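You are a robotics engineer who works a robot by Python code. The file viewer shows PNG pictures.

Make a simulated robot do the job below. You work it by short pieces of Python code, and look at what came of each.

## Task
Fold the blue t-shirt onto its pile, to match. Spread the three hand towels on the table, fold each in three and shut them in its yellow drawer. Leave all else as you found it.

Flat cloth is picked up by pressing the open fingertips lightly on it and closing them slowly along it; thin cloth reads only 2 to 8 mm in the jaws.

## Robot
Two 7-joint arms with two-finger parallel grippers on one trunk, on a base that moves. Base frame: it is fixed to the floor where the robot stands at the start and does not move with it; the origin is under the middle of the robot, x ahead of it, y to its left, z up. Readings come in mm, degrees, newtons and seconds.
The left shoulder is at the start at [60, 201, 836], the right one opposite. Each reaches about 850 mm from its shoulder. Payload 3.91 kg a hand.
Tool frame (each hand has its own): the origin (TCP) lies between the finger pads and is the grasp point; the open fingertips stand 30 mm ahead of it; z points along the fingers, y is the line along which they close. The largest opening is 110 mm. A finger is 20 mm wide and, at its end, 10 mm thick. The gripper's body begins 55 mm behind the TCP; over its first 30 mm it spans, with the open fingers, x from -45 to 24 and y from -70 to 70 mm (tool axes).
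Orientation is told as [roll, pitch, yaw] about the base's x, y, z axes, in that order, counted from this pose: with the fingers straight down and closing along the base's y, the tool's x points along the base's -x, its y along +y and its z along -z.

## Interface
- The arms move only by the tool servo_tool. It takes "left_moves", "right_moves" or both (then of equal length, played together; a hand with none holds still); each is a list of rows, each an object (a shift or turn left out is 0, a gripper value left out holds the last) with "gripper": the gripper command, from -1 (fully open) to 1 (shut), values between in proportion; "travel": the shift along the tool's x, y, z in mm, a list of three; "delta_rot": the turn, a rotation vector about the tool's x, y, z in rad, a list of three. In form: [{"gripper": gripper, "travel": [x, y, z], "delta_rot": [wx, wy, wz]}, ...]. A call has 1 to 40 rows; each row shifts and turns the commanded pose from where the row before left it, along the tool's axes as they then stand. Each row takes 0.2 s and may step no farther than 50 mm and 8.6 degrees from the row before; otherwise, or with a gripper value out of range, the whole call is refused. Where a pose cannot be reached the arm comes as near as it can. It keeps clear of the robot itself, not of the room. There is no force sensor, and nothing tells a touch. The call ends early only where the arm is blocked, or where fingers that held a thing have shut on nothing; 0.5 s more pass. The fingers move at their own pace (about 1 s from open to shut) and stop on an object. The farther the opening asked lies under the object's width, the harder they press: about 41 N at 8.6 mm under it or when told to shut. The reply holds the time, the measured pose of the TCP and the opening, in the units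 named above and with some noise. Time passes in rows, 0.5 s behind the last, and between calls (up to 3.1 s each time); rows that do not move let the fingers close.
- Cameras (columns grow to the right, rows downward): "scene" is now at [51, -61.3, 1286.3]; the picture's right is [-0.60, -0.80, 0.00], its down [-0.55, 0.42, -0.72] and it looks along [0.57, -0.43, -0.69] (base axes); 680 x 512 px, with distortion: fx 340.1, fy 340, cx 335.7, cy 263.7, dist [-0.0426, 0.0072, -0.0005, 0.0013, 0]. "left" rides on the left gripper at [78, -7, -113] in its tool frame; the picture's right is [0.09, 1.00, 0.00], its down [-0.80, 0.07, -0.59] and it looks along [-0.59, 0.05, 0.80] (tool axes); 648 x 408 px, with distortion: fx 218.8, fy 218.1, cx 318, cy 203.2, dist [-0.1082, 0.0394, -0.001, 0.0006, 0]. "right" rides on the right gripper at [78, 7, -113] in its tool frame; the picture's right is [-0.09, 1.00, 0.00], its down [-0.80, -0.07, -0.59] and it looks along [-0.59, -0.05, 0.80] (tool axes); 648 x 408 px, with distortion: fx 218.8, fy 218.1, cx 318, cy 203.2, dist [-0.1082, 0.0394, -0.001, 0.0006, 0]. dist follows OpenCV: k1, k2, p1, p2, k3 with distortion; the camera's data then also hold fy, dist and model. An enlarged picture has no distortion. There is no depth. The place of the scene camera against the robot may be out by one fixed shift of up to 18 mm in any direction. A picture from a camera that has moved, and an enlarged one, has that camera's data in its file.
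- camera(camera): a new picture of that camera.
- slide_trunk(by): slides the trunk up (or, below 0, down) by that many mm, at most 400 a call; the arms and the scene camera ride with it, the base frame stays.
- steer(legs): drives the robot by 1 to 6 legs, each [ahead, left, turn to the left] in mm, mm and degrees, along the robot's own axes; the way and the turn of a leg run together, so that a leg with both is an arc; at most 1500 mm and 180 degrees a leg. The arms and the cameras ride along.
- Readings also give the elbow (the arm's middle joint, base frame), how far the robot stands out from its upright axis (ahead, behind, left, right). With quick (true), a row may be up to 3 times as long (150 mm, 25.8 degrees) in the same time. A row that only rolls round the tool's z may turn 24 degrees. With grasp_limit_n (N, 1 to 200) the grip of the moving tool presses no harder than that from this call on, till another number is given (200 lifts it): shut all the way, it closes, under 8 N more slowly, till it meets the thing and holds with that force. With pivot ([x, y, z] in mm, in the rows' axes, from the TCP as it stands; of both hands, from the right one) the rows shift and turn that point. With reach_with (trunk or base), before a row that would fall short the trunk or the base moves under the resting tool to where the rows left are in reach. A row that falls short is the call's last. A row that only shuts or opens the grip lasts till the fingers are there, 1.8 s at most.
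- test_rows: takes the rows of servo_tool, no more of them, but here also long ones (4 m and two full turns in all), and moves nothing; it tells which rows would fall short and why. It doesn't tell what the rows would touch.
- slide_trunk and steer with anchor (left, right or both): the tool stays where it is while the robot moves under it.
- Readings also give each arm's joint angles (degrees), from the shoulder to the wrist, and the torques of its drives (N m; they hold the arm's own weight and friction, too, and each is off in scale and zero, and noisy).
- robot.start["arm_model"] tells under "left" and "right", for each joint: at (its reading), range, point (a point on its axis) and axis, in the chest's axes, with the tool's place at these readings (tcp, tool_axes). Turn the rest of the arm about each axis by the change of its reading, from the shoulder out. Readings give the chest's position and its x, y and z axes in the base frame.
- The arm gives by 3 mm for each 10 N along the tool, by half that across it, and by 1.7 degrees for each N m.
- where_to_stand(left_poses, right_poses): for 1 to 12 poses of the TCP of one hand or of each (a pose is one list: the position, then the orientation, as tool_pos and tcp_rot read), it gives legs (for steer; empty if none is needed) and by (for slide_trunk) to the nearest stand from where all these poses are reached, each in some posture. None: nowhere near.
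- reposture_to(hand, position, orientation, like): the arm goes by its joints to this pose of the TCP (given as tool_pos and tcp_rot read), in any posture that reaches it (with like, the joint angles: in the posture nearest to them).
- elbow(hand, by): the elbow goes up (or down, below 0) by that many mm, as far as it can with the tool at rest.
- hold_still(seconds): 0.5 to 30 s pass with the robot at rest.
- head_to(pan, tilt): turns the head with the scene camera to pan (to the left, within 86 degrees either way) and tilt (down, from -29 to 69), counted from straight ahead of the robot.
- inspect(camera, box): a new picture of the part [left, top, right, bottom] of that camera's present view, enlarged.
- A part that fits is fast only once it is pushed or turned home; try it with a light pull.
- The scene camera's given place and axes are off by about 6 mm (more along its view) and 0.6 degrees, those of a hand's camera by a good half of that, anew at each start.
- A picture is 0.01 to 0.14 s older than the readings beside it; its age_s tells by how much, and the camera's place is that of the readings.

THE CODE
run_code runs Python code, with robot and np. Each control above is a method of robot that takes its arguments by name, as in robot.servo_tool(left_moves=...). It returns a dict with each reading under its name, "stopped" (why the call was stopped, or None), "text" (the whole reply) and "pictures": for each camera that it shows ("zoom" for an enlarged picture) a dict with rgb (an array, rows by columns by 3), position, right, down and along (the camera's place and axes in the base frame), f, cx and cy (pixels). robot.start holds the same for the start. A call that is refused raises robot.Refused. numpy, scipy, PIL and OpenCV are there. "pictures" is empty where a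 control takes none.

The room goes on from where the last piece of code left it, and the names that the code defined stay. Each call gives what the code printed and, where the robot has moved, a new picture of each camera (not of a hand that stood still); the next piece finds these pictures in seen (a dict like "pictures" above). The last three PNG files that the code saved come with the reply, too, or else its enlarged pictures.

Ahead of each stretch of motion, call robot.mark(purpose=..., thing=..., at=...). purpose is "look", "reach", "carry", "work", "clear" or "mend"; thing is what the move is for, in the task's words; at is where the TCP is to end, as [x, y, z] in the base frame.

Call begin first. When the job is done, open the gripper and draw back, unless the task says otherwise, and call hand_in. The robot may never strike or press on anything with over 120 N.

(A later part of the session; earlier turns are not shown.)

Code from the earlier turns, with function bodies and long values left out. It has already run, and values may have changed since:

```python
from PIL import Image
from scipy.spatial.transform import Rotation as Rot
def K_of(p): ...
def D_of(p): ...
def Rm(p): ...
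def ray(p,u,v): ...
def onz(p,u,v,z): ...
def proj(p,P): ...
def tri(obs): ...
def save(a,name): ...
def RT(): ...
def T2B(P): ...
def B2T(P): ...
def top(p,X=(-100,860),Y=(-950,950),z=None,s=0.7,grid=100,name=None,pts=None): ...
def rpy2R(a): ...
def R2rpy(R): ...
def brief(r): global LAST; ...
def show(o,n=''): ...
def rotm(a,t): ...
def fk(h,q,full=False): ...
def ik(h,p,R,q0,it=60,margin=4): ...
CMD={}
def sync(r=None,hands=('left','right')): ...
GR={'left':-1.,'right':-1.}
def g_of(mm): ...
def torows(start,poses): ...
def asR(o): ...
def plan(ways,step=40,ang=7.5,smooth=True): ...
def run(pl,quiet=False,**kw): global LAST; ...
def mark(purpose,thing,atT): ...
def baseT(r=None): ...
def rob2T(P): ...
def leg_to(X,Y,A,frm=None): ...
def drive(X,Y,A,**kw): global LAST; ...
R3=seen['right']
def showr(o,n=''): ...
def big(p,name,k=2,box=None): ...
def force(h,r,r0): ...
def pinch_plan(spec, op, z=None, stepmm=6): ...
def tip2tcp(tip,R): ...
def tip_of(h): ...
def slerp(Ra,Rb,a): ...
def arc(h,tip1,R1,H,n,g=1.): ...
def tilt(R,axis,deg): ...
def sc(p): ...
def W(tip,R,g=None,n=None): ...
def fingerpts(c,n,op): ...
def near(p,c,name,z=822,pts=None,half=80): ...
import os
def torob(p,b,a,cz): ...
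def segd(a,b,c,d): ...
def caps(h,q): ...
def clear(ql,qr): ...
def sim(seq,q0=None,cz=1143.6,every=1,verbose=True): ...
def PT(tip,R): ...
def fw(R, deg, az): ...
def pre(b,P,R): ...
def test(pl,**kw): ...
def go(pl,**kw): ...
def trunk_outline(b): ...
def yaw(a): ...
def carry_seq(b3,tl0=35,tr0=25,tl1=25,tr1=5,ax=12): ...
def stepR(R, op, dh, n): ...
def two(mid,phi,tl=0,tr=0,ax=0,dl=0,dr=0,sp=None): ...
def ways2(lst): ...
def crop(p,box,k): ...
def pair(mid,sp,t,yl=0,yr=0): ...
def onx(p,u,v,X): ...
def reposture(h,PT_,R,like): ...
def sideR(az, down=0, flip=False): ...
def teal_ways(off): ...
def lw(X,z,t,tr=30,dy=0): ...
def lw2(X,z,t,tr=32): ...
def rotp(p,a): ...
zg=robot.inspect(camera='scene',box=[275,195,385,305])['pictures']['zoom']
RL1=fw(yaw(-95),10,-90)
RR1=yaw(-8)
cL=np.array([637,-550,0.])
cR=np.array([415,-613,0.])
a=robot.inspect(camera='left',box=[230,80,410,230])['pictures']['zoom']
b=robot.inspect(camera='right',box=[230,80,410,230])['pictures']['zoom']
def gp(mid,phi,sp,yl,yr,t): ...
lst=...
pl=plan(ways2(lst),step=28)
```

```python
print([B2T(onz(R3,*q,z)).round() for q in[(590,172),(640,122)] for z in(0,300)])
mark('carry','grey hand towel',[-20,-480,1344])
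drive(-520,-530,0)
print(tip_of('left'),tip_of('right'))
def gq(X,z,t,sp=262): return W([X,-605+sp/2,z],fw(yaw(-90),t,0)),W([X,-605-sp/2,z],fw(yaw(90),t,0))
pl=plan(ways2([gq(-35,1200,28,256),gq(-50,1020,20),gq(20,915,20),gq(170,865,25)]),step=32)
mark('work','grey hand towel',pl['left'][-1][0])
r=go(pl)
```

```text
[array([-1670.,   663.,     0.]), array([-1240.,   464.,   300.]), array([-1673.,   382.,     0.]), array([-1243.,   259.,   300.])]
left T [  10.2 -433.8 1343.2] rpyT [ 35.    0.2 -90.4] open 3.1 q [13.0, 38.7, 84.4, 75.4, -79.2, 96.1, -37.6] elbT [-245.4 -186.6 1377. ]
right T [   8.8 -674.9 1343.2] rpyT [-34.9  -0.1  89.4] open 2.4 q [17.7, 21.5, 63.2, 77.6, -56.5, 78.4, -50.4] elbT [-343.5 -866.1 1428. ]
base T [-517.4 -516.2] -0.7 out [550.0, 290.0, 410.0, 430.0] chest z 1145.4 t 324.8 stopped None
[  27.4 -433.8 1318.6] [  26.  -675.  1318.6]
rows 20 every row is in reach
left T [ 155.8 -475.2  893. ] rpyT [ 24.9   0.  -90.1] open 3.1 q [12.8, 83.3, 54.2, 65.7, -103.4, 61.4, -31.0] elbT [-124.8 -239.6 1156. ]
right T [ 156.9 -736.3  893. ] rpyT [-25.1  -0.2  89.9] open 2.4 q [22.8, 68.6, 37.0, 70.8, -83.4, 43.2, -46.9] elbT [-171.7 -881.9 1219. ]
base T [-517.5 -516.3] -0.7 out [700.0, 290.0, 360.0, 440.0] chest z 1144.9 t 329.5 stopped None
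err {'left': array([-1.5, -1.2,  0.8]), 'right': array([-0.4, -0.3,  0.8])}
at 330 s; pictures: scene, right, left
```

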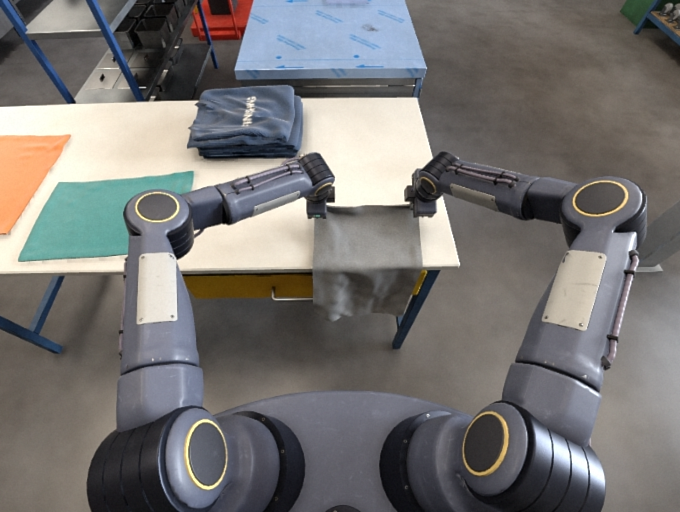

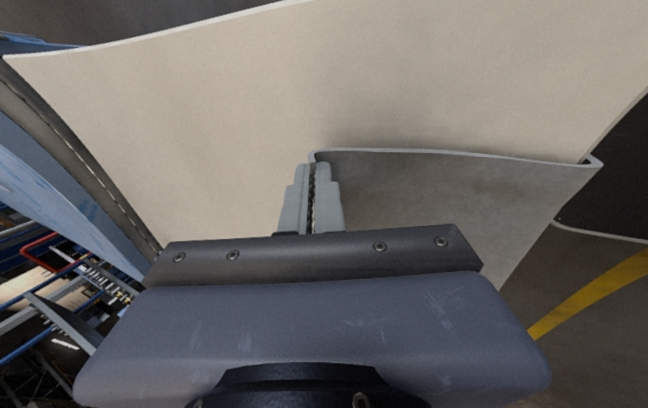

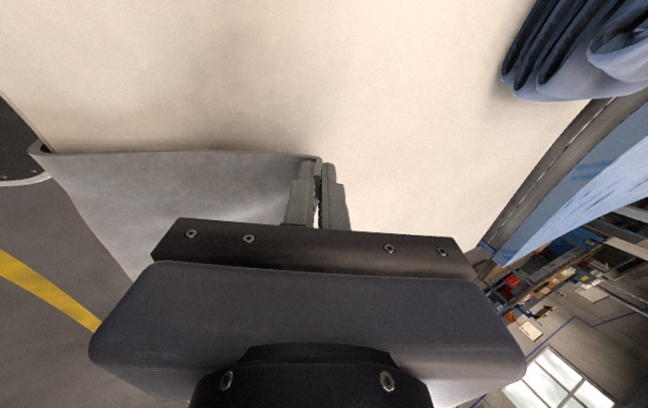

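```python
mark('work','grey hand towel',[480,-470,893])
drive(-195,-512,-0.5)
tl,tr=tip_of('left'),tip_of('right');print(tl,tr)
Rl=fw(yaw(-90),32,0);Rr=fw(yaw(90),32,0)
pl=plan({'left':[W(tl+[6,0,-22],Rl,None,3),W(tl+[14,0,-20],Rl,g_of(26),4),W(tl+[50,0,-12],Rl,g_of(30),4),W(tl+[50,-5,70],fw(yaw(-90),25,0),g_of(40),3),W(tl+[-20,30,130],fw(yaw(-90),10,0),None,3)],
         'right':[W(tr+[6,0,-22],Rr,None,3),W(tr+[14,0,-20],Rr,g_of(26),4),W(tr+[50,0,-12],Rr,g_of(30),4),W(tr+[50,-15,70],fw(yaw(90),25,0),g_of(40),3),W(tr+[-20,-70,130],fw(yaw(90),10,0),None,3)]},step=30)
mark('clear','grey hand towel',pl['left'][-1][0])
r=go(pl)
p=robot.inspect(camera='scene',box=[290,190,490,390])['pictures']['zoom']
top(sc(p),X=(0,600),Y=(-820,-380),z=824,s=1.3,grid=50,name='a.png')
```

```text
left T [ 483.7 -473.   892.8] rpyT [ 25.    0.  -90.1] open 3.1 q [12.9, 83.3, 54.1, 65.7, -103.5, 61.3, -30.9] elbT [ 202.9 -237.4 1156. ]
right T [ 483.6 -735.3  892.8] rpyT [-25.1  -0.1  89.8] open 2.4 q [22.9, 68.5, 37.0, 70.9, -83.4, 43.2, -46.9] elbT [ 154.3 -881.2 1219. ]
base T [-185.8 -516.7] -1.1 out [700.0, 290.0, 360.0, 440.0] chest z 1144.9 t 332.4 stopped None
[ 496.4 -473.   865.6] [ 496.4 -735.3  865.6]
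rows 18 every row is in reach
left T [ 471.1 -442.7 1025.4] rpyT [ 10.1   0.1 -90.1] open 39.6 q [9.5, 73.7, 64.2, 54.8, -83.7, 84.8, -49.0] elbT [ 195.7 -237.6 1216. ]
right T [ 470.9 -805.4 1024.9] rpyT [-10.1   0.1  90.1] open 39.6 q [23.8, 60.2, 47.2, 55.2, -63.1, 74.1, -73.3] elbT [ 133.3 -891.  1262. ]
base T [-185.8 -516.7] -1.1 out [710.0, 290.0, 360.0, 450.0] chest z 1144.7 t 336.6 stopped None
err {'left': array([-0.1,  0.3,  0.2]), 'right': array([-0.2, -0. , -0.3])}
at 337 s; pictures: scene, right, left, a.png
```

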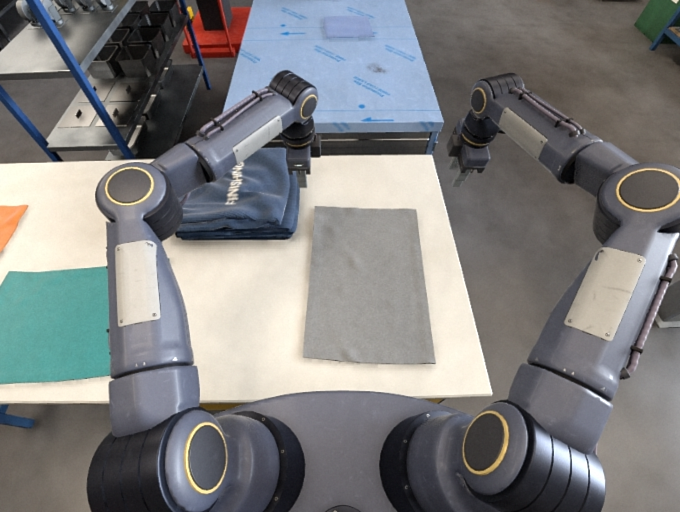

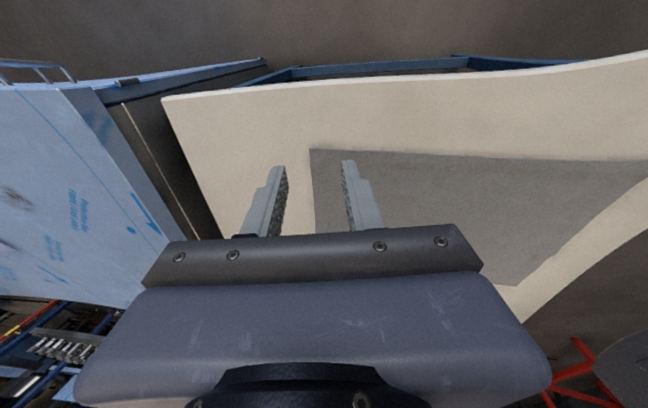

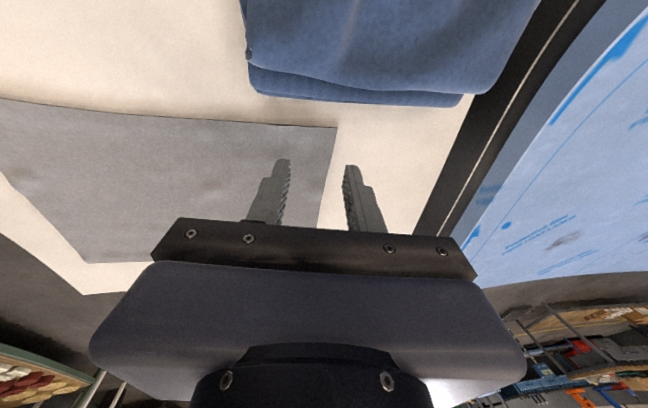

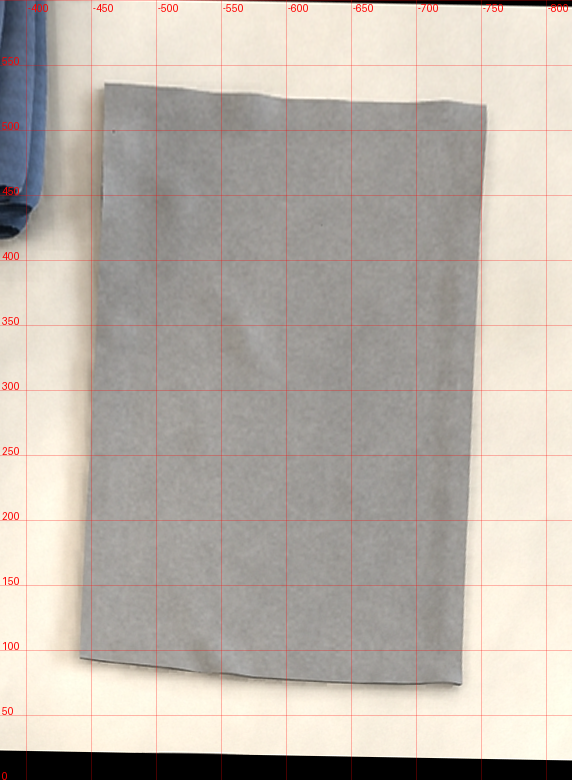

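```python
def unit(v): v=np.array(v,float);return v/np.linalg.norm(v)
def v3(p): return np.array([p[0],p[1],0.])
def near_R(n,Rref):
    # vertical tool closing along n, in the turn nearest to Rref
    a=np.degrees(np.arctan2(n[1],n[0]));c=[yaw(a-90),yaw(a+90)]
    return min(c,key=lambda R:Rot.from_matrix(Rref.T@R).magnitude())
FOP=38;FIN=8
def fold_setup(ends,ref=None):
    """ends {hand:(corner to lift, corner at the other end of that side)}"""
    hs=list(ends);F={}
    n=unit(sum(v3(ends[h][1])-v3(ends[h][0]) for h in hs))
    for h,o in((hs[0],hs[1]),(hs[1],hs[0])):
        w=unit(v3(ends[o][0])-v3(ends[h][0]))
        e=v3(ends[h][0])+w*25
        F[h]=dict(e=e,n=n,c=e+n*(FIN+FOP/2),R=near_R(n,(ref or {}).get(h,CMD[h][1])))
    return F
def hover_check(F,z=824):
    ims=[]
    for h in('left','right'):
        p=robot.camera(camera=h)['pictures'][h];near(p,F[h]['c'],'_n.png',z=z,pts=fingerpts(F[h]['c'],F[h]['n'],FOP),half=70);ims.append(Image.open('_n.png').copy())
    os.remove('_n.png')
    M=Image.new('RGB',(970,480));M.paste(ims[0],(0,0));M.paste(ims[1],(490,0));M.save('a.png')
GC=dict(fl=(536,-460),fr=(519,-754),nr=(74,-735),nl=(94,-441))
F=fold_setup({'left':(GC['fl'],GC['nl']),'right':(GC['fr'],GC['nr'])})
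pl=plan({h:[W(F[h]['c']+[0,0,900],F[h]['R'],g_of(FOP)),W(F[h]['c']+[0,0,842],F[h]['R'])] for h in F},step=32)
mark('reach','grey hand towel',F['left']['c']+[0,0,853])
r=go(pl);hover_check(F)
```

```text
rows 6 left hand would fall short: row 4, 6 (row 4: joint 4 at its end (1 is at the shoulder); short by 4.0 mm and 1.0 degrees; no clear posture reaches the last pose from here; it does with the base 100.0 mm ahead and 0.0 to the left; it does with the tool turned by [-10.0, -28.0, 0.0] degrees about the base axes; with reach_with the robot looks for a place from which the rows are in reach)
Traceback (most recent call last):
  File "code109", line 28, in <module>
    r=go(pl);hover_check(F)
  File "code36", line 10, in go
    if not test(pl): raise RuntimeError('not in reach')
                     ^^^^^^^^^^^^^^^^^^^^^^^^^^^^^^^^^^
RuntimeError: not in reach
at 337 s; pictures: scene
```

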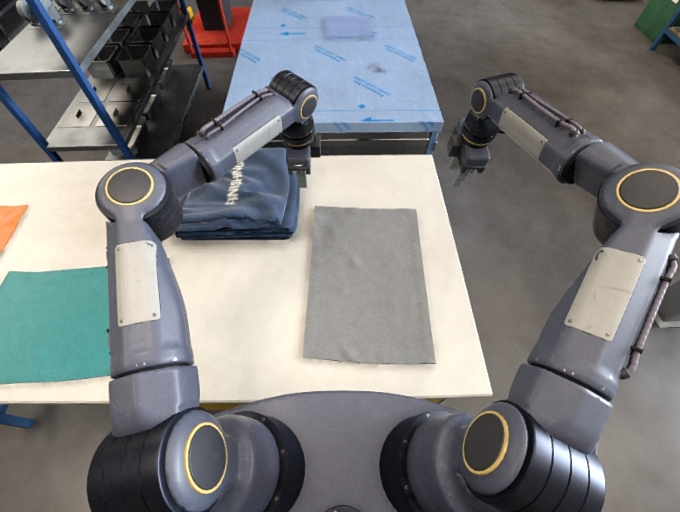

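```python
drive(-155,-512,-2)
pl=plan({h:[W(F[h]['c']+[0,0,900],F[h]['R'],g_of(FOP)),W(F[h]['c']+[0,0,842],F[h]['R'])] for h in F},step=32)
r=go(pl);hover_check(F)
```

```text
left T [ 503.  -447.7 1025.5] rpyT [ 10.1   0.1 -90.9] open 39.6 q [9.5, 73.7, 64.2, 54.8, -83.7, 84.8, -49.0] elbT [ 230.8 -239.1 1216. ]
right T [ 497.8 -809.8 1025.2] rpyT [-10.1   0.1  89.3] open 39.6 q [23.7, 60.2, 47.2, 55.2, -63.1, 74.0, -73.3] elbT [ 159.6 -891.1 1262. ]
base T [-159.  -510.4] -1.9 out [710.0, 290.0, 360.0, 450.0] chest z 1144.7 t 338.1 stopped None
rows 6 every row is in reach
left T [ 508.2 -483.2  872.4] rpyT [  0.2   0.2 -92.5] open 39.6 q [2.4, 92.4, 59.1, 33.3, -83.0, 81.2, -59.1] elbT [ 246.1 -313.9 1126. ]
right T [ 494.8 -727.5  872.4] rpyT [ 0.  -0.1 87.5] open 39.6 q [15.8, 79.1, 40.5, 45.9, -64.5, 72.3, -67.2] elbT [ 211.8 -830.5 1173. ]
base T [-159.1 -510.3] -1.9 out [720.0, 290.0, 290.0, 390.0] chest z 1144.1 t 340.4 stopped None
err {'left': array([0.6, 0.6, 0.4]), 'right': array([1.3, 0.4, 0.4])}
at 340 s; pictures: scene, right, left, a.png
```

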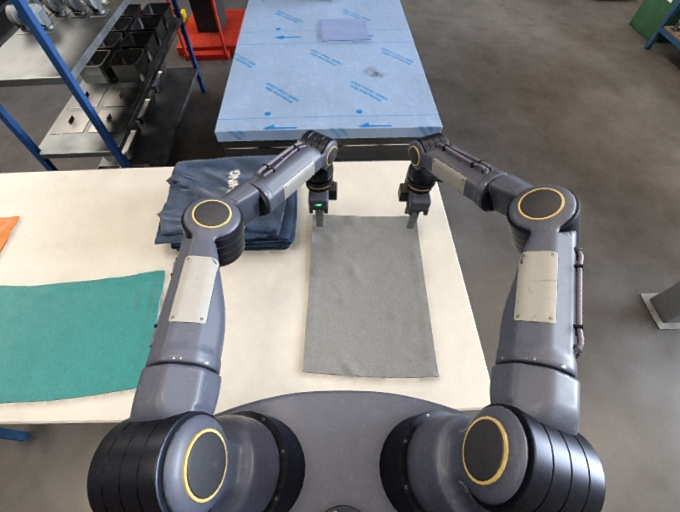

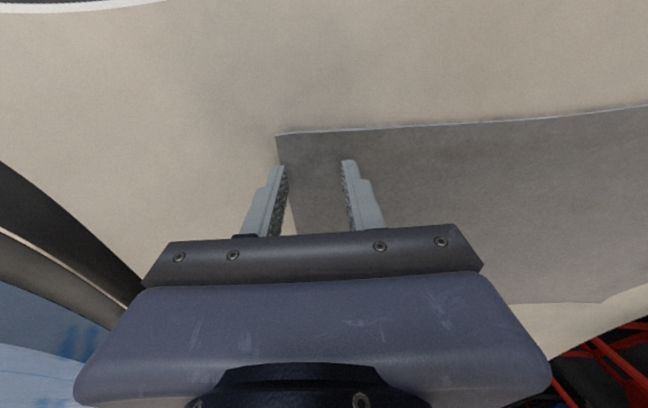

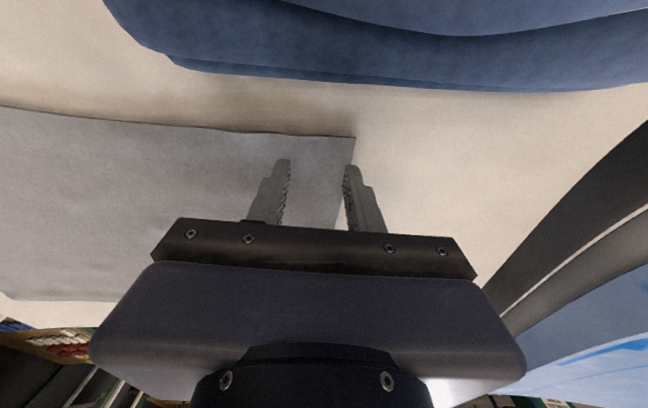

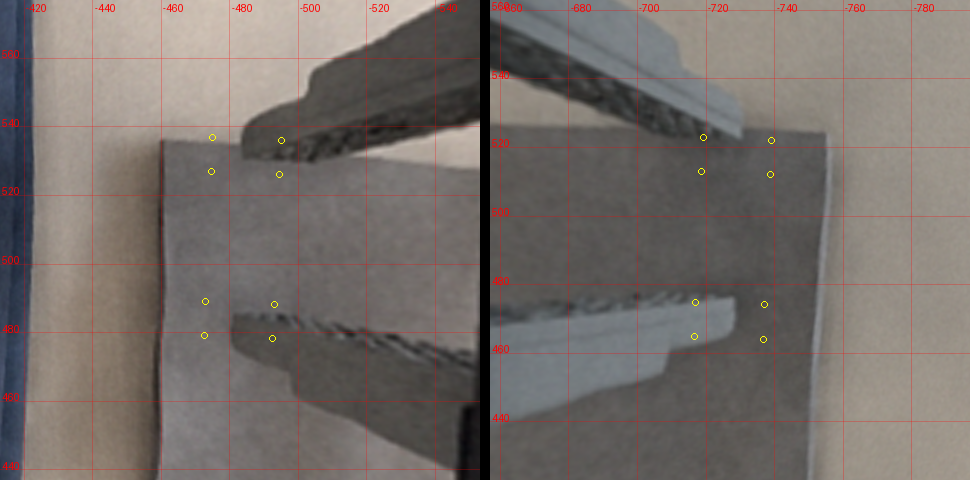

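```python
def fold_pinch(F,thing,zt=821.3):
    r=go(plan({h:[W(F[h]['c']+[0,0,zt],F[h]['R'],None,4)] for h in F}),quiet=True)
    mark('work',thing,F['left']['c']+[0,0,853])
    r=run(pinch_plan({h:F[h]['n']*(FOP/2-3) for h in F},FOP+2,stepmm=7),quiet=True)
    print('openings',r['left_opening'],r['right_opening'])
    return min(r['left_opening'],r['right_opening'])
def fold_arc(F,thing,dist,zend,H=58):
    # dist: where the fingertips end, measured from the lifted edge's starting place
    b=FIN+FOP;ws={}
    for h in F:
        p=lambda s,z:W(F[h]['e']+F[h]['n']*s+[0,0,z],F[h]['R'])
        L=dist-b;ws[h]=[p(b+.2*L,823+.62*H),p(b+.5*L,823+H+(zend-835)*.5),p(b+.8*L,823+.72*H+(zend-835)*.8),p(dist,zend)]
    pl=plan(ws,step=20);mark('work',thing,pl['left'][-1][0]);return go(pl)
F['right']['c']=F['right']['c']+[2,0,0];F['right']['e']=F['right']['e']+[2,0,0]
if fold_pinch(F,'grey hand towel')>2:
    fold_arc(F,'grey hand towel',223,840)
p=robot.inspect(camera='scene',box=[280,210,480,400])['pictures']['zoom']
top(sc(p),X=(30,500),Y=(-820,-380),z=826,s=1.5,grid=50,name='a.png')
```

```text
rows 4 every row is in reach
openings 4.3 4.3
rows 12 every row is in reach
left T [ 312.3 -475.2  870. ] rpyT [  0.    0.  -92.3] open 4.3 q [22.2, 81.2, 57.4, 95.2, -90.5, 75.8, -19.2] elbT [ 222.  -185.2 1152. ]
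right T [ 300.5 -718.7  870.2] rpyT [-0.2  0.  87.8] open 4.1 q [29.4, 59.0, 36.9, 102.5, -74.8, 53.4, -35.7] elbT [ 142.1 -915.5 1262. ]
base T [-159.  -510.4] -1.9 out [520.0, 290.0, 410.0, 480.0] chest z 1147.1 t 346.8 stopped None
err {'left': array([0.5, 0.2, 0. ]), 'right': array([0.8, 0.7, 0.2])}
at 347 s; pictures: scene, right, left, a.png
```

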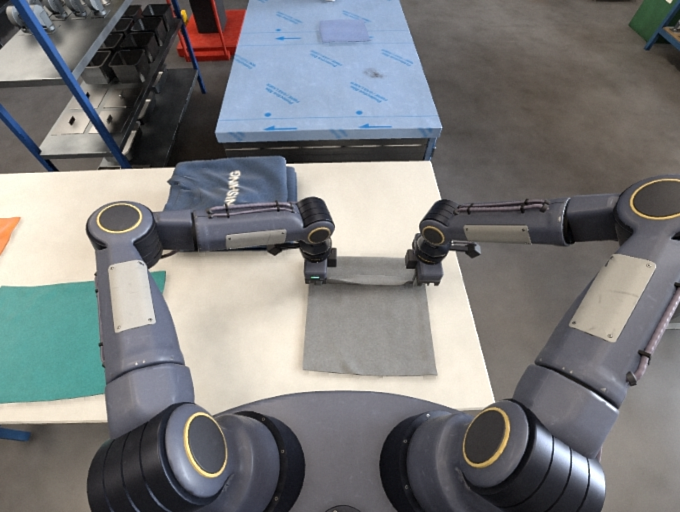

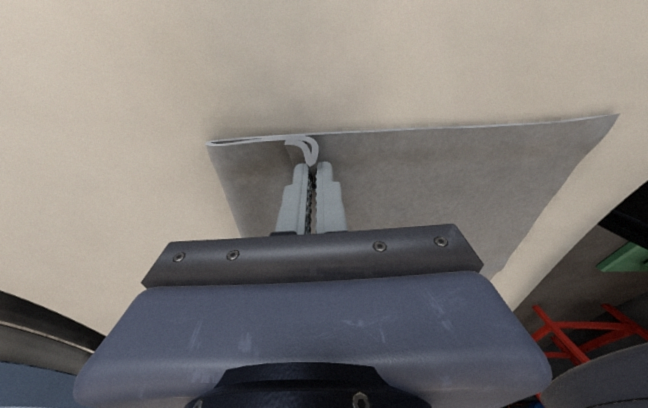

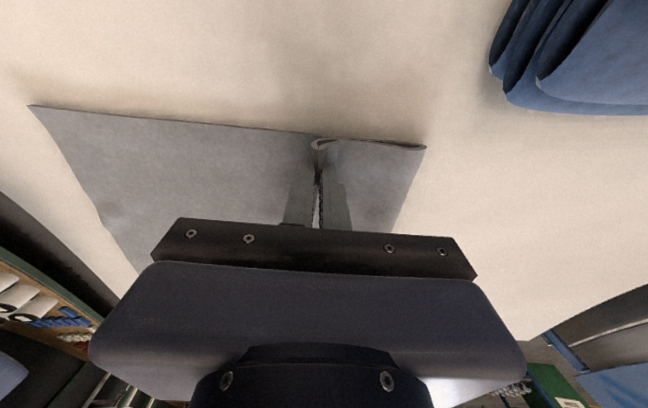

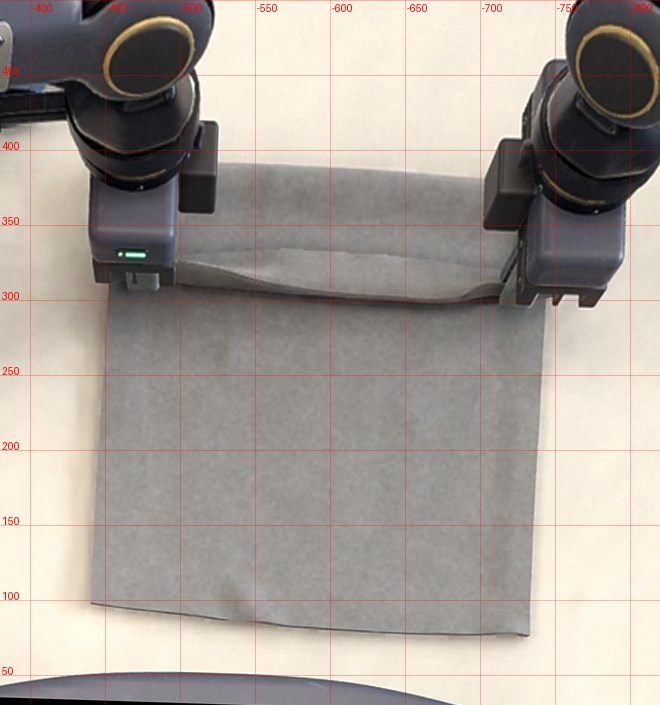

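```python
import inspect as _i
np.set_printoptions(precision=3,suppress=True)
print(F['left']['n'],CMD,GR)
ps=robot.camera(camera='scene')['pictures']['scene']
big(ps,'a.png')
pl_=robot.camera(camera='left')['pictures']['left'];pr_=robot.camera(camera='right')['pictures']['right']
big(pl_,'b.png');big(pr_,'c.png')
np.set_printoptions(precision=1,suppress=True)
```

```text
[-0.999  0.043  0.   ] {'left': [array([ 311.761, -475.414,  870.   ]), array([[ 0.043,  0.999,  0.   ],
       [ 0.999, -0.043,  0.   ],
       [ 0.   ,  0.   , -1.   ]])], 'right': [array([ 299.648, -719.497,  870.   ]), array([[-0.043, -0.999,  0.   ],
       [-0.999,  0.043,  0.   ],
       [ 0.   ,  0.   , -1.   ]])]} {'left': 1.0, 'right': 1.0}
at 347 s; pictures: a.png, b.png, c.png
```

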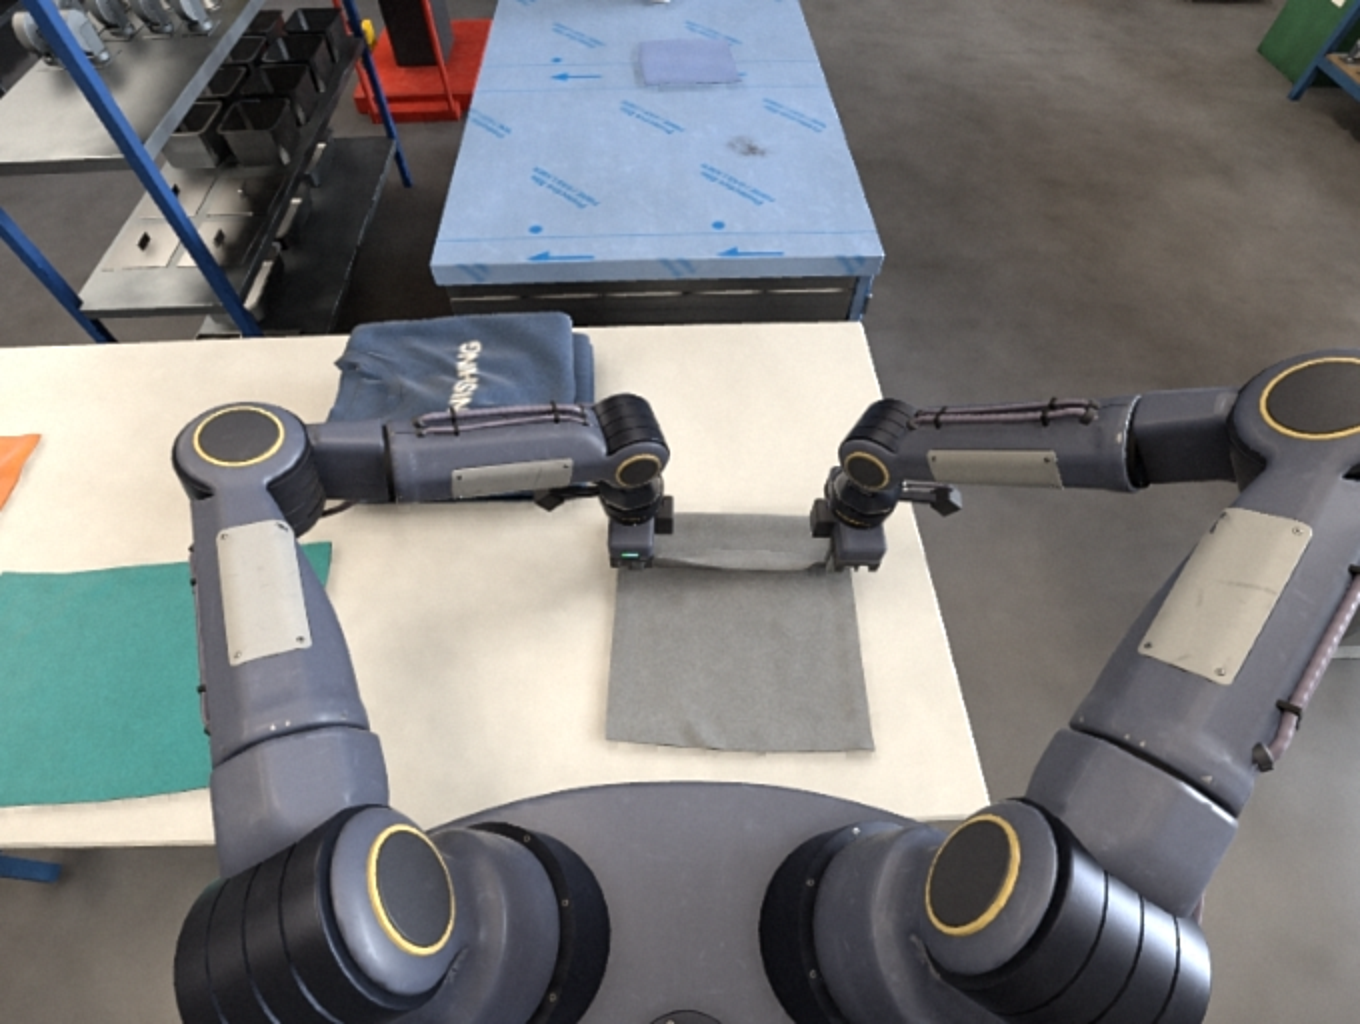

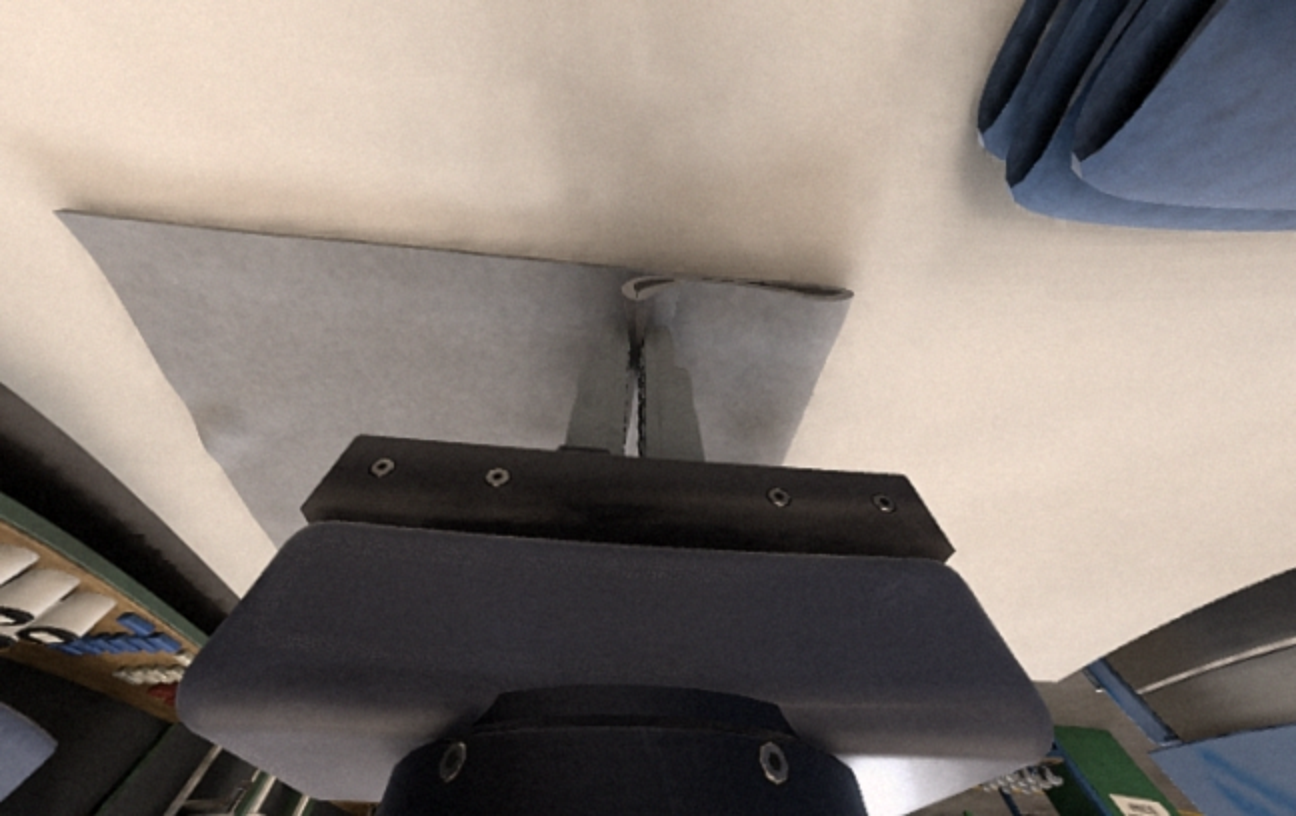

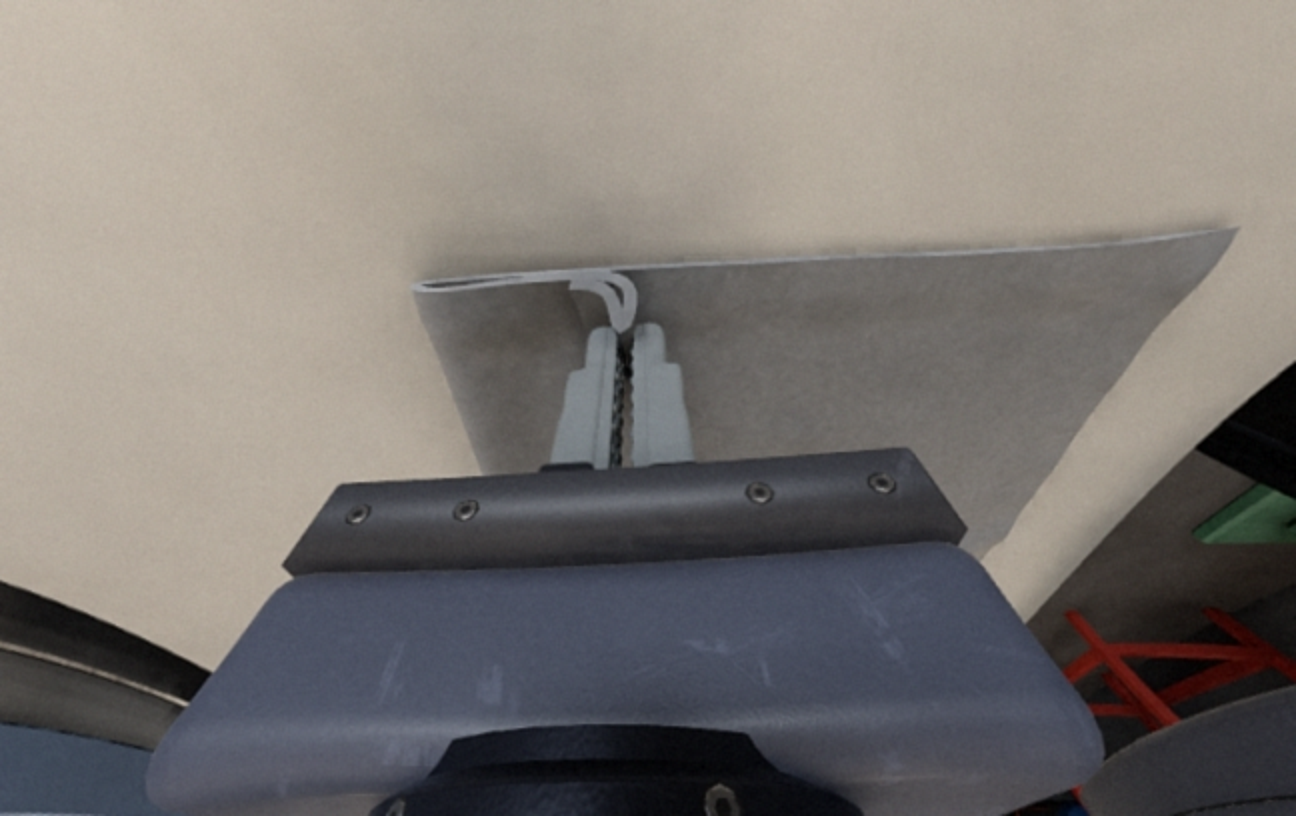

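```python
def fold_release(F,thing,dist,z,sweep=55,op=28,up=30):
    ws={}
    for h in F:
        p=lambda s,zz,g,n=None:W(F[h]['e']+F[h]['n']*s+[0,0,zz],F[h]['R'],g,n)
        ws[h]=[p(dist,z+2,None,1),p(dist+(op-4)/2,z,g_of(op),4),p(dist+(op-4)/2+sweep,z-1.5,None,5),p(dist+(op-4)/2+sweep+15,z+up,g_of(FOP+2),2)]
    pl=plan(ws,step=20);mark('work',thing,pl['left'][-1][0]);return go(pl)
r=fold_release(F,'grey hand towel',227,834.5)
```

```text
rows 12 every row is in reach
left T [ 226.8 -471.2  893.8] rpyT [  0.2   0.  -92.3] open 40.3 q [23.8, 76.0, 58.5, 113.7, -90.7, 75.8, -4.3] elbT [ 213.4 -168.  1176. ]
right T [ 215.1 -715.1  894. ] rpyT [-0.2  0.  87.6] open 40.3 q [32.5, 49.5, 38.1, 121.3, -78.7, 49.1, -24.0] elbT [ 106.6 -925.8 1304. ]
base T [-159.1 -510.3] -1.9 out [440.0, 290.0, 420.0, 480.0] chest z 1144.8 t 350.5 stopped None
err {'left': array([ 0.9,  0.5, -0.7]), 'right': array([ 1.4,  0.7, -0.5])}
at 351 s; pictures: scene, right, left
```

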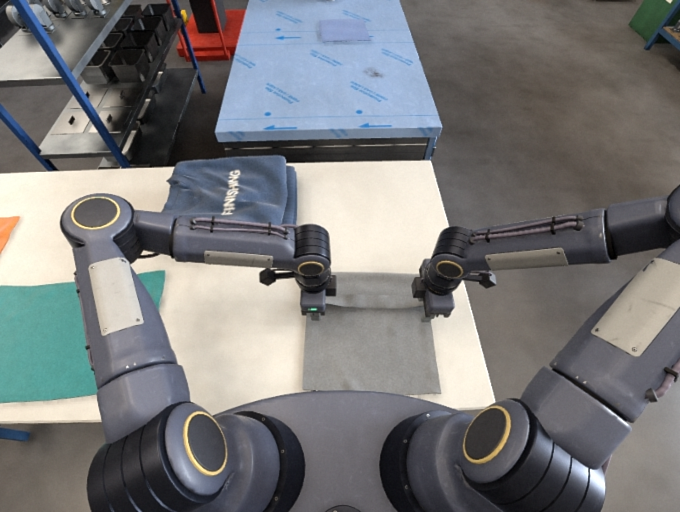

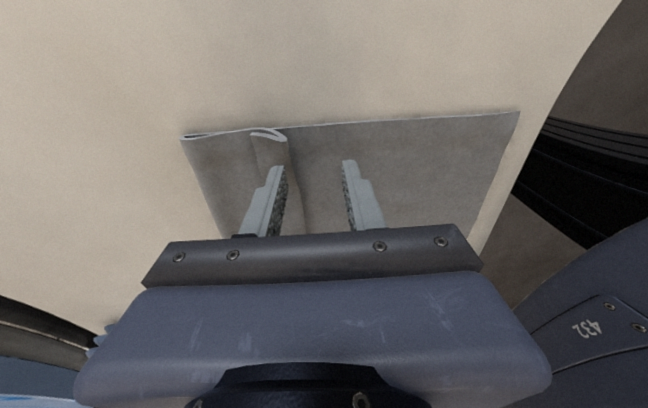

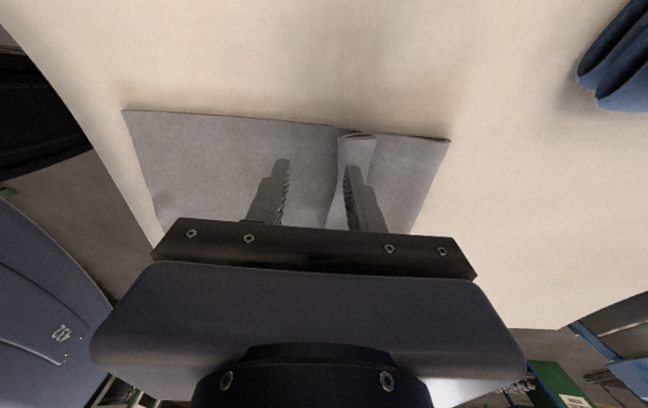

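```python
zl=robot.inspect(camera='left',box=[300,90,470,200])['pictures']['zoom']
zr=robot.inspect(camera='right',box=[160,90,330,200])['pictures']['zoom']
zs=robot.inspect(camera='scene',box=[290,250,460,400])['pictures']['zoom']
a=top(seen['left'],X=(40,440),Y=(-620,-400),z=828,s=2,grid=20,name='_l.png');b=top(seen['right'],X=(40,440),Y=(-800,-580),z=828,s=2,grid=20,name='_r.png')
M=Image.new('RGB',(890,800));M.paste(Image.open('_l.png'),(0,0));M.paste(Image.open('_r.png'),(450,0));os.remove('_l.png');os.remove('_r.png');M.save('a.png')
A=Image.fromarray(zl['rgb']);B=Image.fromarray(zr['rgb']);M=Image.new('RGB',(A.width+B.width,A.height));M.paste(A,(0,0));M.paste(B,(A.width,0));M.save('b.png');save(zs['rgb'],'c.png')
```

```text
at 351 s; pictures: a.png, b.png, c.png
```

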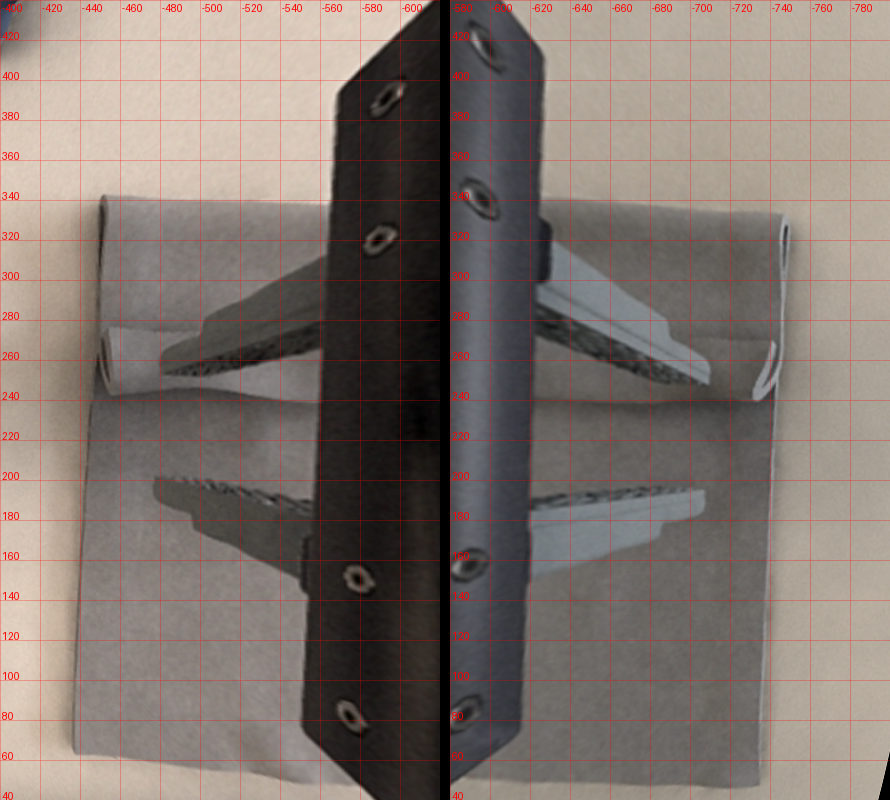

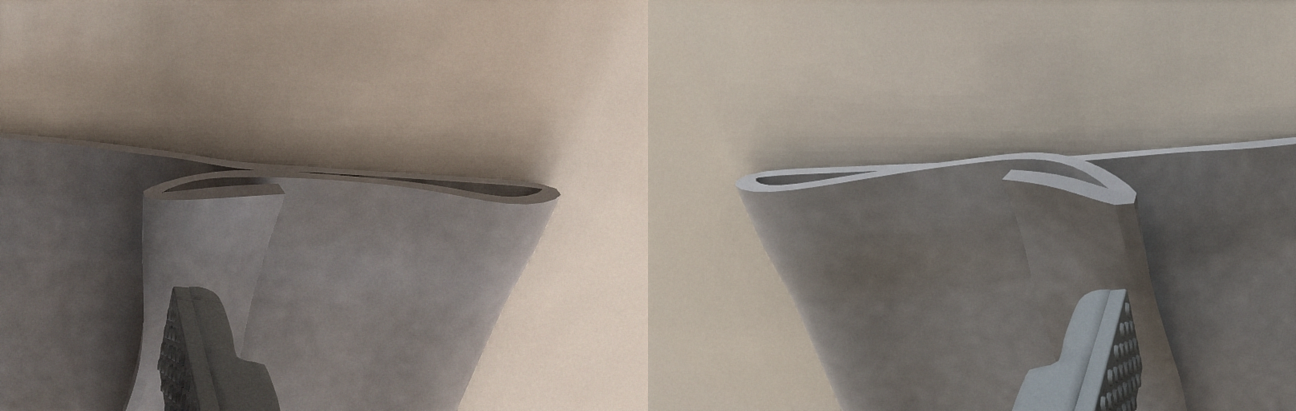

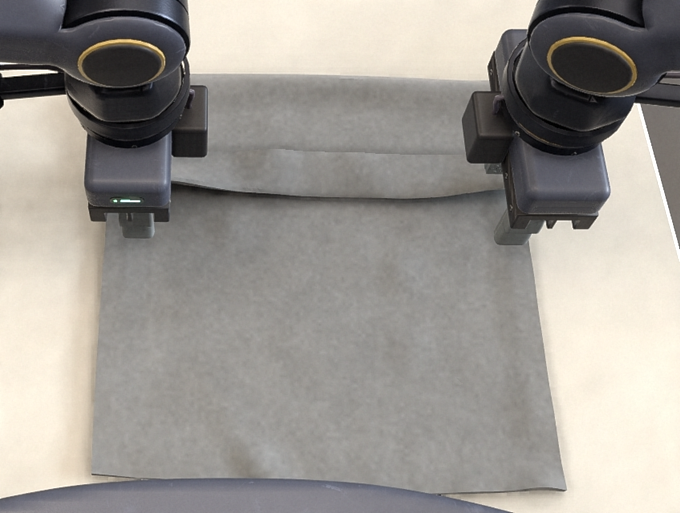

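```python
def uncuff_plan(E,n,Rs,zpin,op0=14,push=62,back=4,rise=((0,.6),(12,.8),(25,3),(40,5),(70,5)),st=6):
    az=np.degrees(np.arctan2(n[1],n[0]));out={}
    for h in E:
        Pi=v3(E[h])-n*(back+10+op0+5)+[0,0,zpin];o=[]
        for s in np.arange(0,push+.1,st):
            op=op0+s;al=np.arcsin(np.interp(s,*zip(*rise))/(op+10));R=fw(Rs[h],np.degrees(al),az)
            tip=Pi+(n*np.cos(al)+np.array([0,0,np.sin(al)]))*(op+10)/2
            o.append((tip2tcp(tip,R),R,g_of(op)))
        out[h]=o
    return out
n=F['left']['n'];Rs={h:F[h]['R'] for h in F}
top(sc(robot.camera(camera='scene')['pictures']['scene']),X=(20,400),Y=(-800,-400),z=830,s=2,grid=20,name='a.png')
U=uncuff_plan({'left':(276,-505),'right':(272,-688)},n,Rs,825.5,push=60)
pa=plan({h:[(U[h][0][0]+[-12,0,26],U[h][0][1],g_of(14),4),(U[h][0][0]+[0,0,12],U[h][0][1],g_of(14),2)] for h in U},step=25)
mark('mend','grey hand towel',U['left'][0][0]);r=go(pa)
ims=[]
for h in U:
    p=robot.camera(camera=h)['pictures'][h];c=U[h][0][0]*[1,1,0];near(p,c,'_n.png',z=829,pts=fingerpts(c,n,14),half=80);ims.append(Image.open('_n.png').copy())
os.remove('_n.png');M=Image.new('RGB',(970,480));M.paste(ims[0],(0,0));M.paste(ims[1],(490,0));M.save('b.png')
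```

```text
rows 6 every row is in reach
left T [ 298.2 -505.6  867.1] rpyT [ -1.5   0.1 -92.4] open 14.2 q [17.7, 82.8, 56.6, 94.1, -88.9, 76.1, -16.0] elbT [ 231.5 -211.6 1151. ]
right T [ 295.2 -688.6  867.7] rpyT [ 1.4 -0.1 87.7] open 14.4 q [25.9, 61.0, 37.4, 102.3, -74.1, 55.1, -32.1] elbT [ 156.3 -900.6 1255. ]
base T [-159.1 -510.3] -1.9 out [520.0, 290.0, 380.0, 460.0] chest z 1145.3 t 352.2 stopped None
err {'left': array([ 0.5,  0.3, -0.7]), 'right': array([ 1.5,  0.3, -0.1])}
at 352 s; pictures: scene, right, left, a.png, b.png
```

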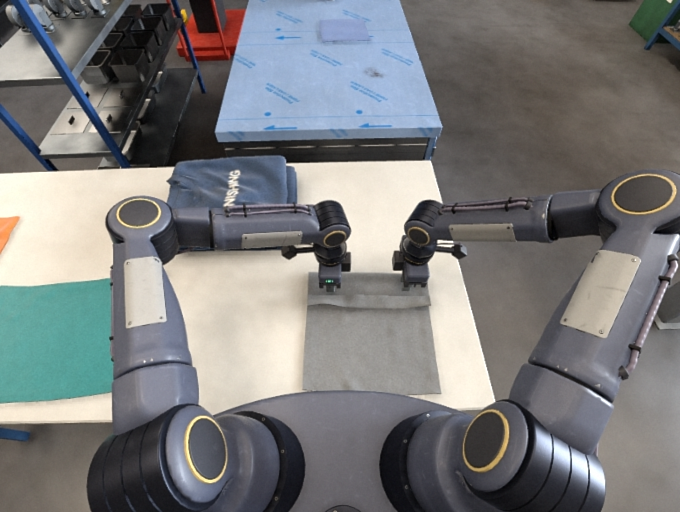

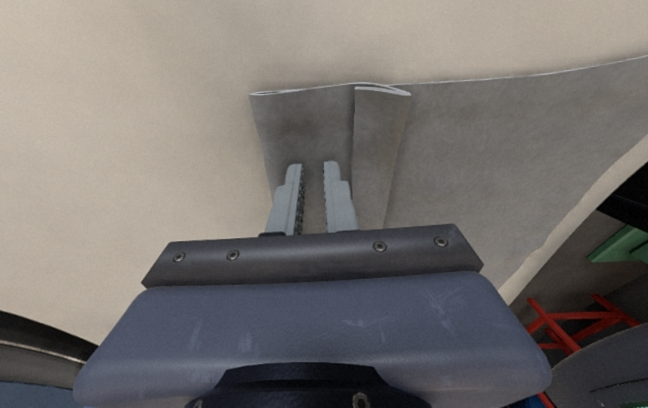

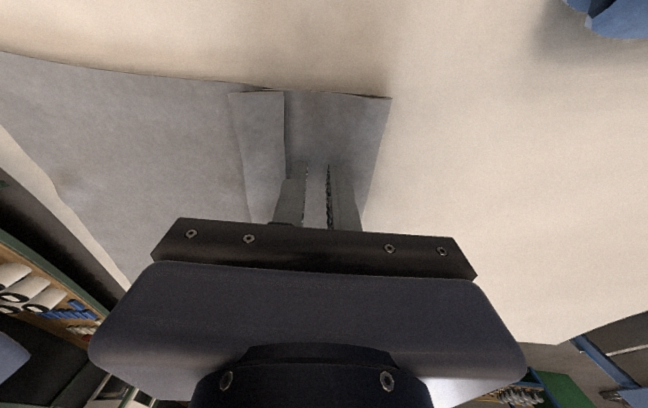

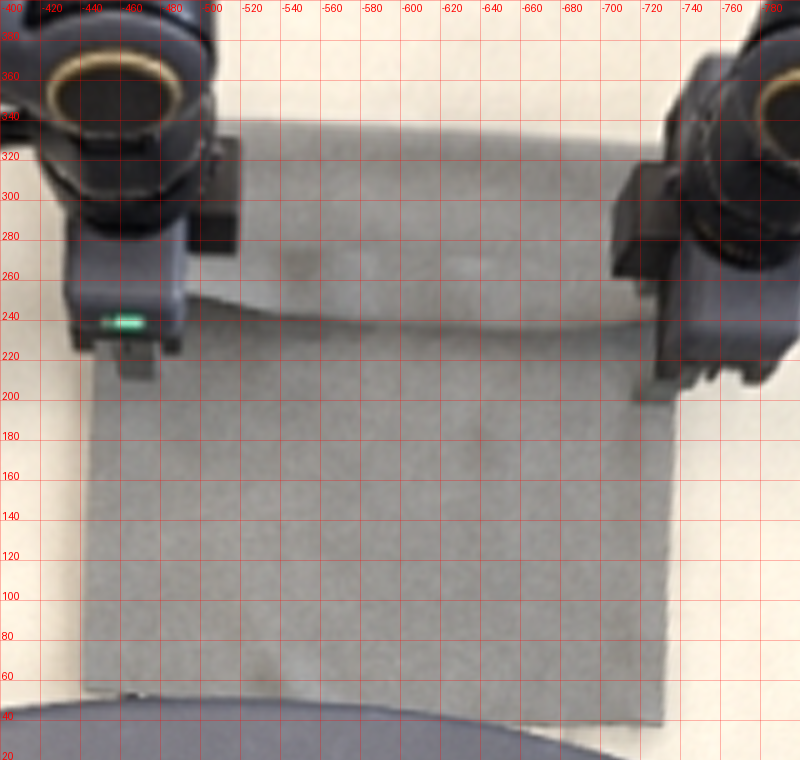

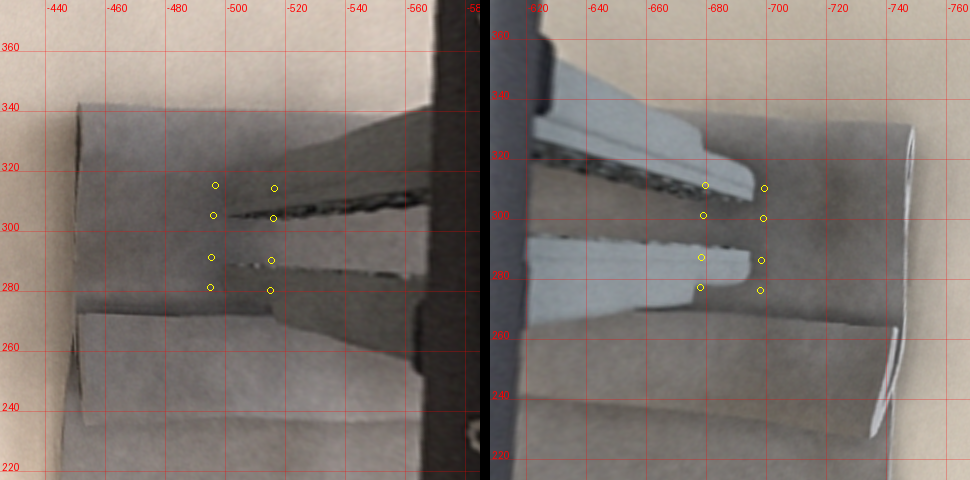

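```python
U=uncuff_plan({'left':(272,-505),'right':(267,-688)},n,Rs,825.5,push=60)
pa=plan({h:[(U[h][0][0],U[h][0][1],None,3)] for h in U})
pl={h:pa[h]+U[h] for h in U}
mark('mend','grey hand towel',pl['left'][-1][0]);r=go(pl)
```

```text
rows 14 every row is in reach
left T [ 265.9 -504.8  859.1] rpyT [ -3.3  -0.1 -92.5] open 73.7 q [18.8, 83.4, 55.9, 99.1, -89.4, 75.5, -12.0] elbT [ 230.  -206.8 1146. ]
right T [ 262.  -686.8  858.9] rpyT [ 3.1 -0.1 87.6] open 73.9 q [26.3, 60.4, 35.6, 107.6, -75.5, 52.9, -28.3] elbT [ 153.7 -902.4 1259. ]
base T [-159.  -510.4] -1.9 out [490.0, 290.0, 380.0, 460.0] chest z 1146.3 t 355.9 stopped None
err {'left': array([ 1.1, -0.1,  1.2]), 'right': array([2.1, 0.9, 1. ])}
at 356 s; pictures: scene, right, left
```

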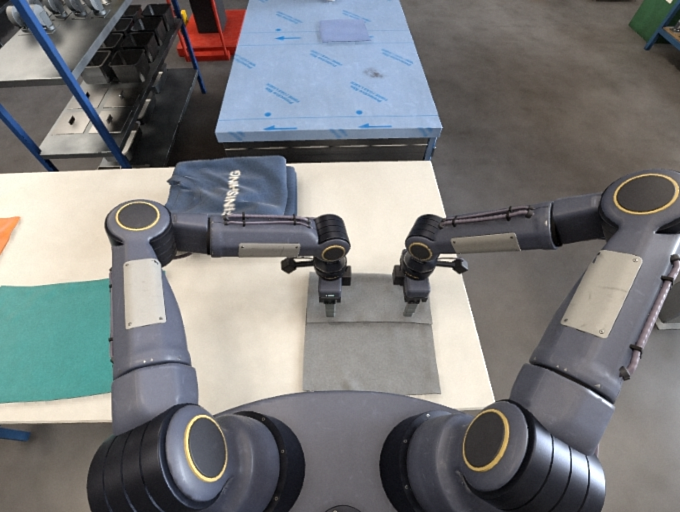

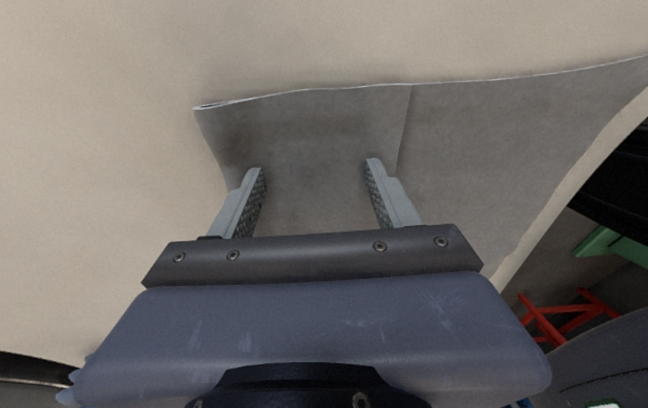

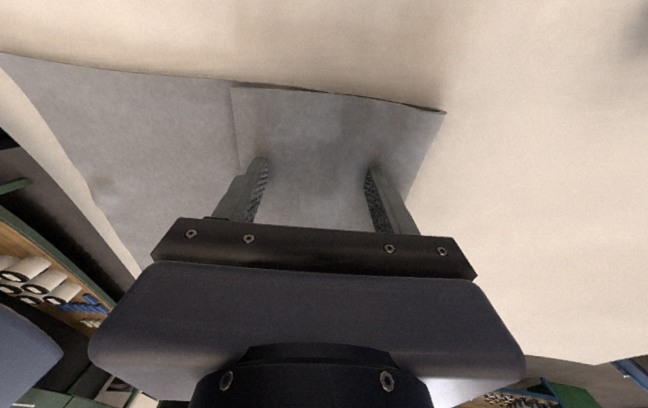

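```python
def two(z=824,X=(20,400),Yl=(-620,-400),Yr=(-800,-580),s=2,name='b.png',P=None):
    P=P or {h:robot.camera(camera=h)['pictures'][h] for h in('left','right')}
    top(P['left'],X=X,Y=Yl,z=z,s=s,grid=20,name='_l.png');top(P['right'],X=X,Y=Yr,z=z,s=s,grid=20,name='_r.png')
    A=Image.open('_l.png').copy();B=Image.open('_r.png').copy();os.remove('_l.png');os.remove('_r.png')
    M=Image.new('RGB',(A.width+B.width+10,A.height));M.paste(A,(0,0));M.paste(B,(A.width+10,0));M.save(name)
two()
zs=robot.inspect(camera='scene',box=[280,255,470,400])['pictures']['zoom']
top(sc(zs),X=(20,400),Y=(-800,-400),z=824,s=2,grid=20,name='a.png')
```

```text
at 356 s; pictures: b.png, a.png
```

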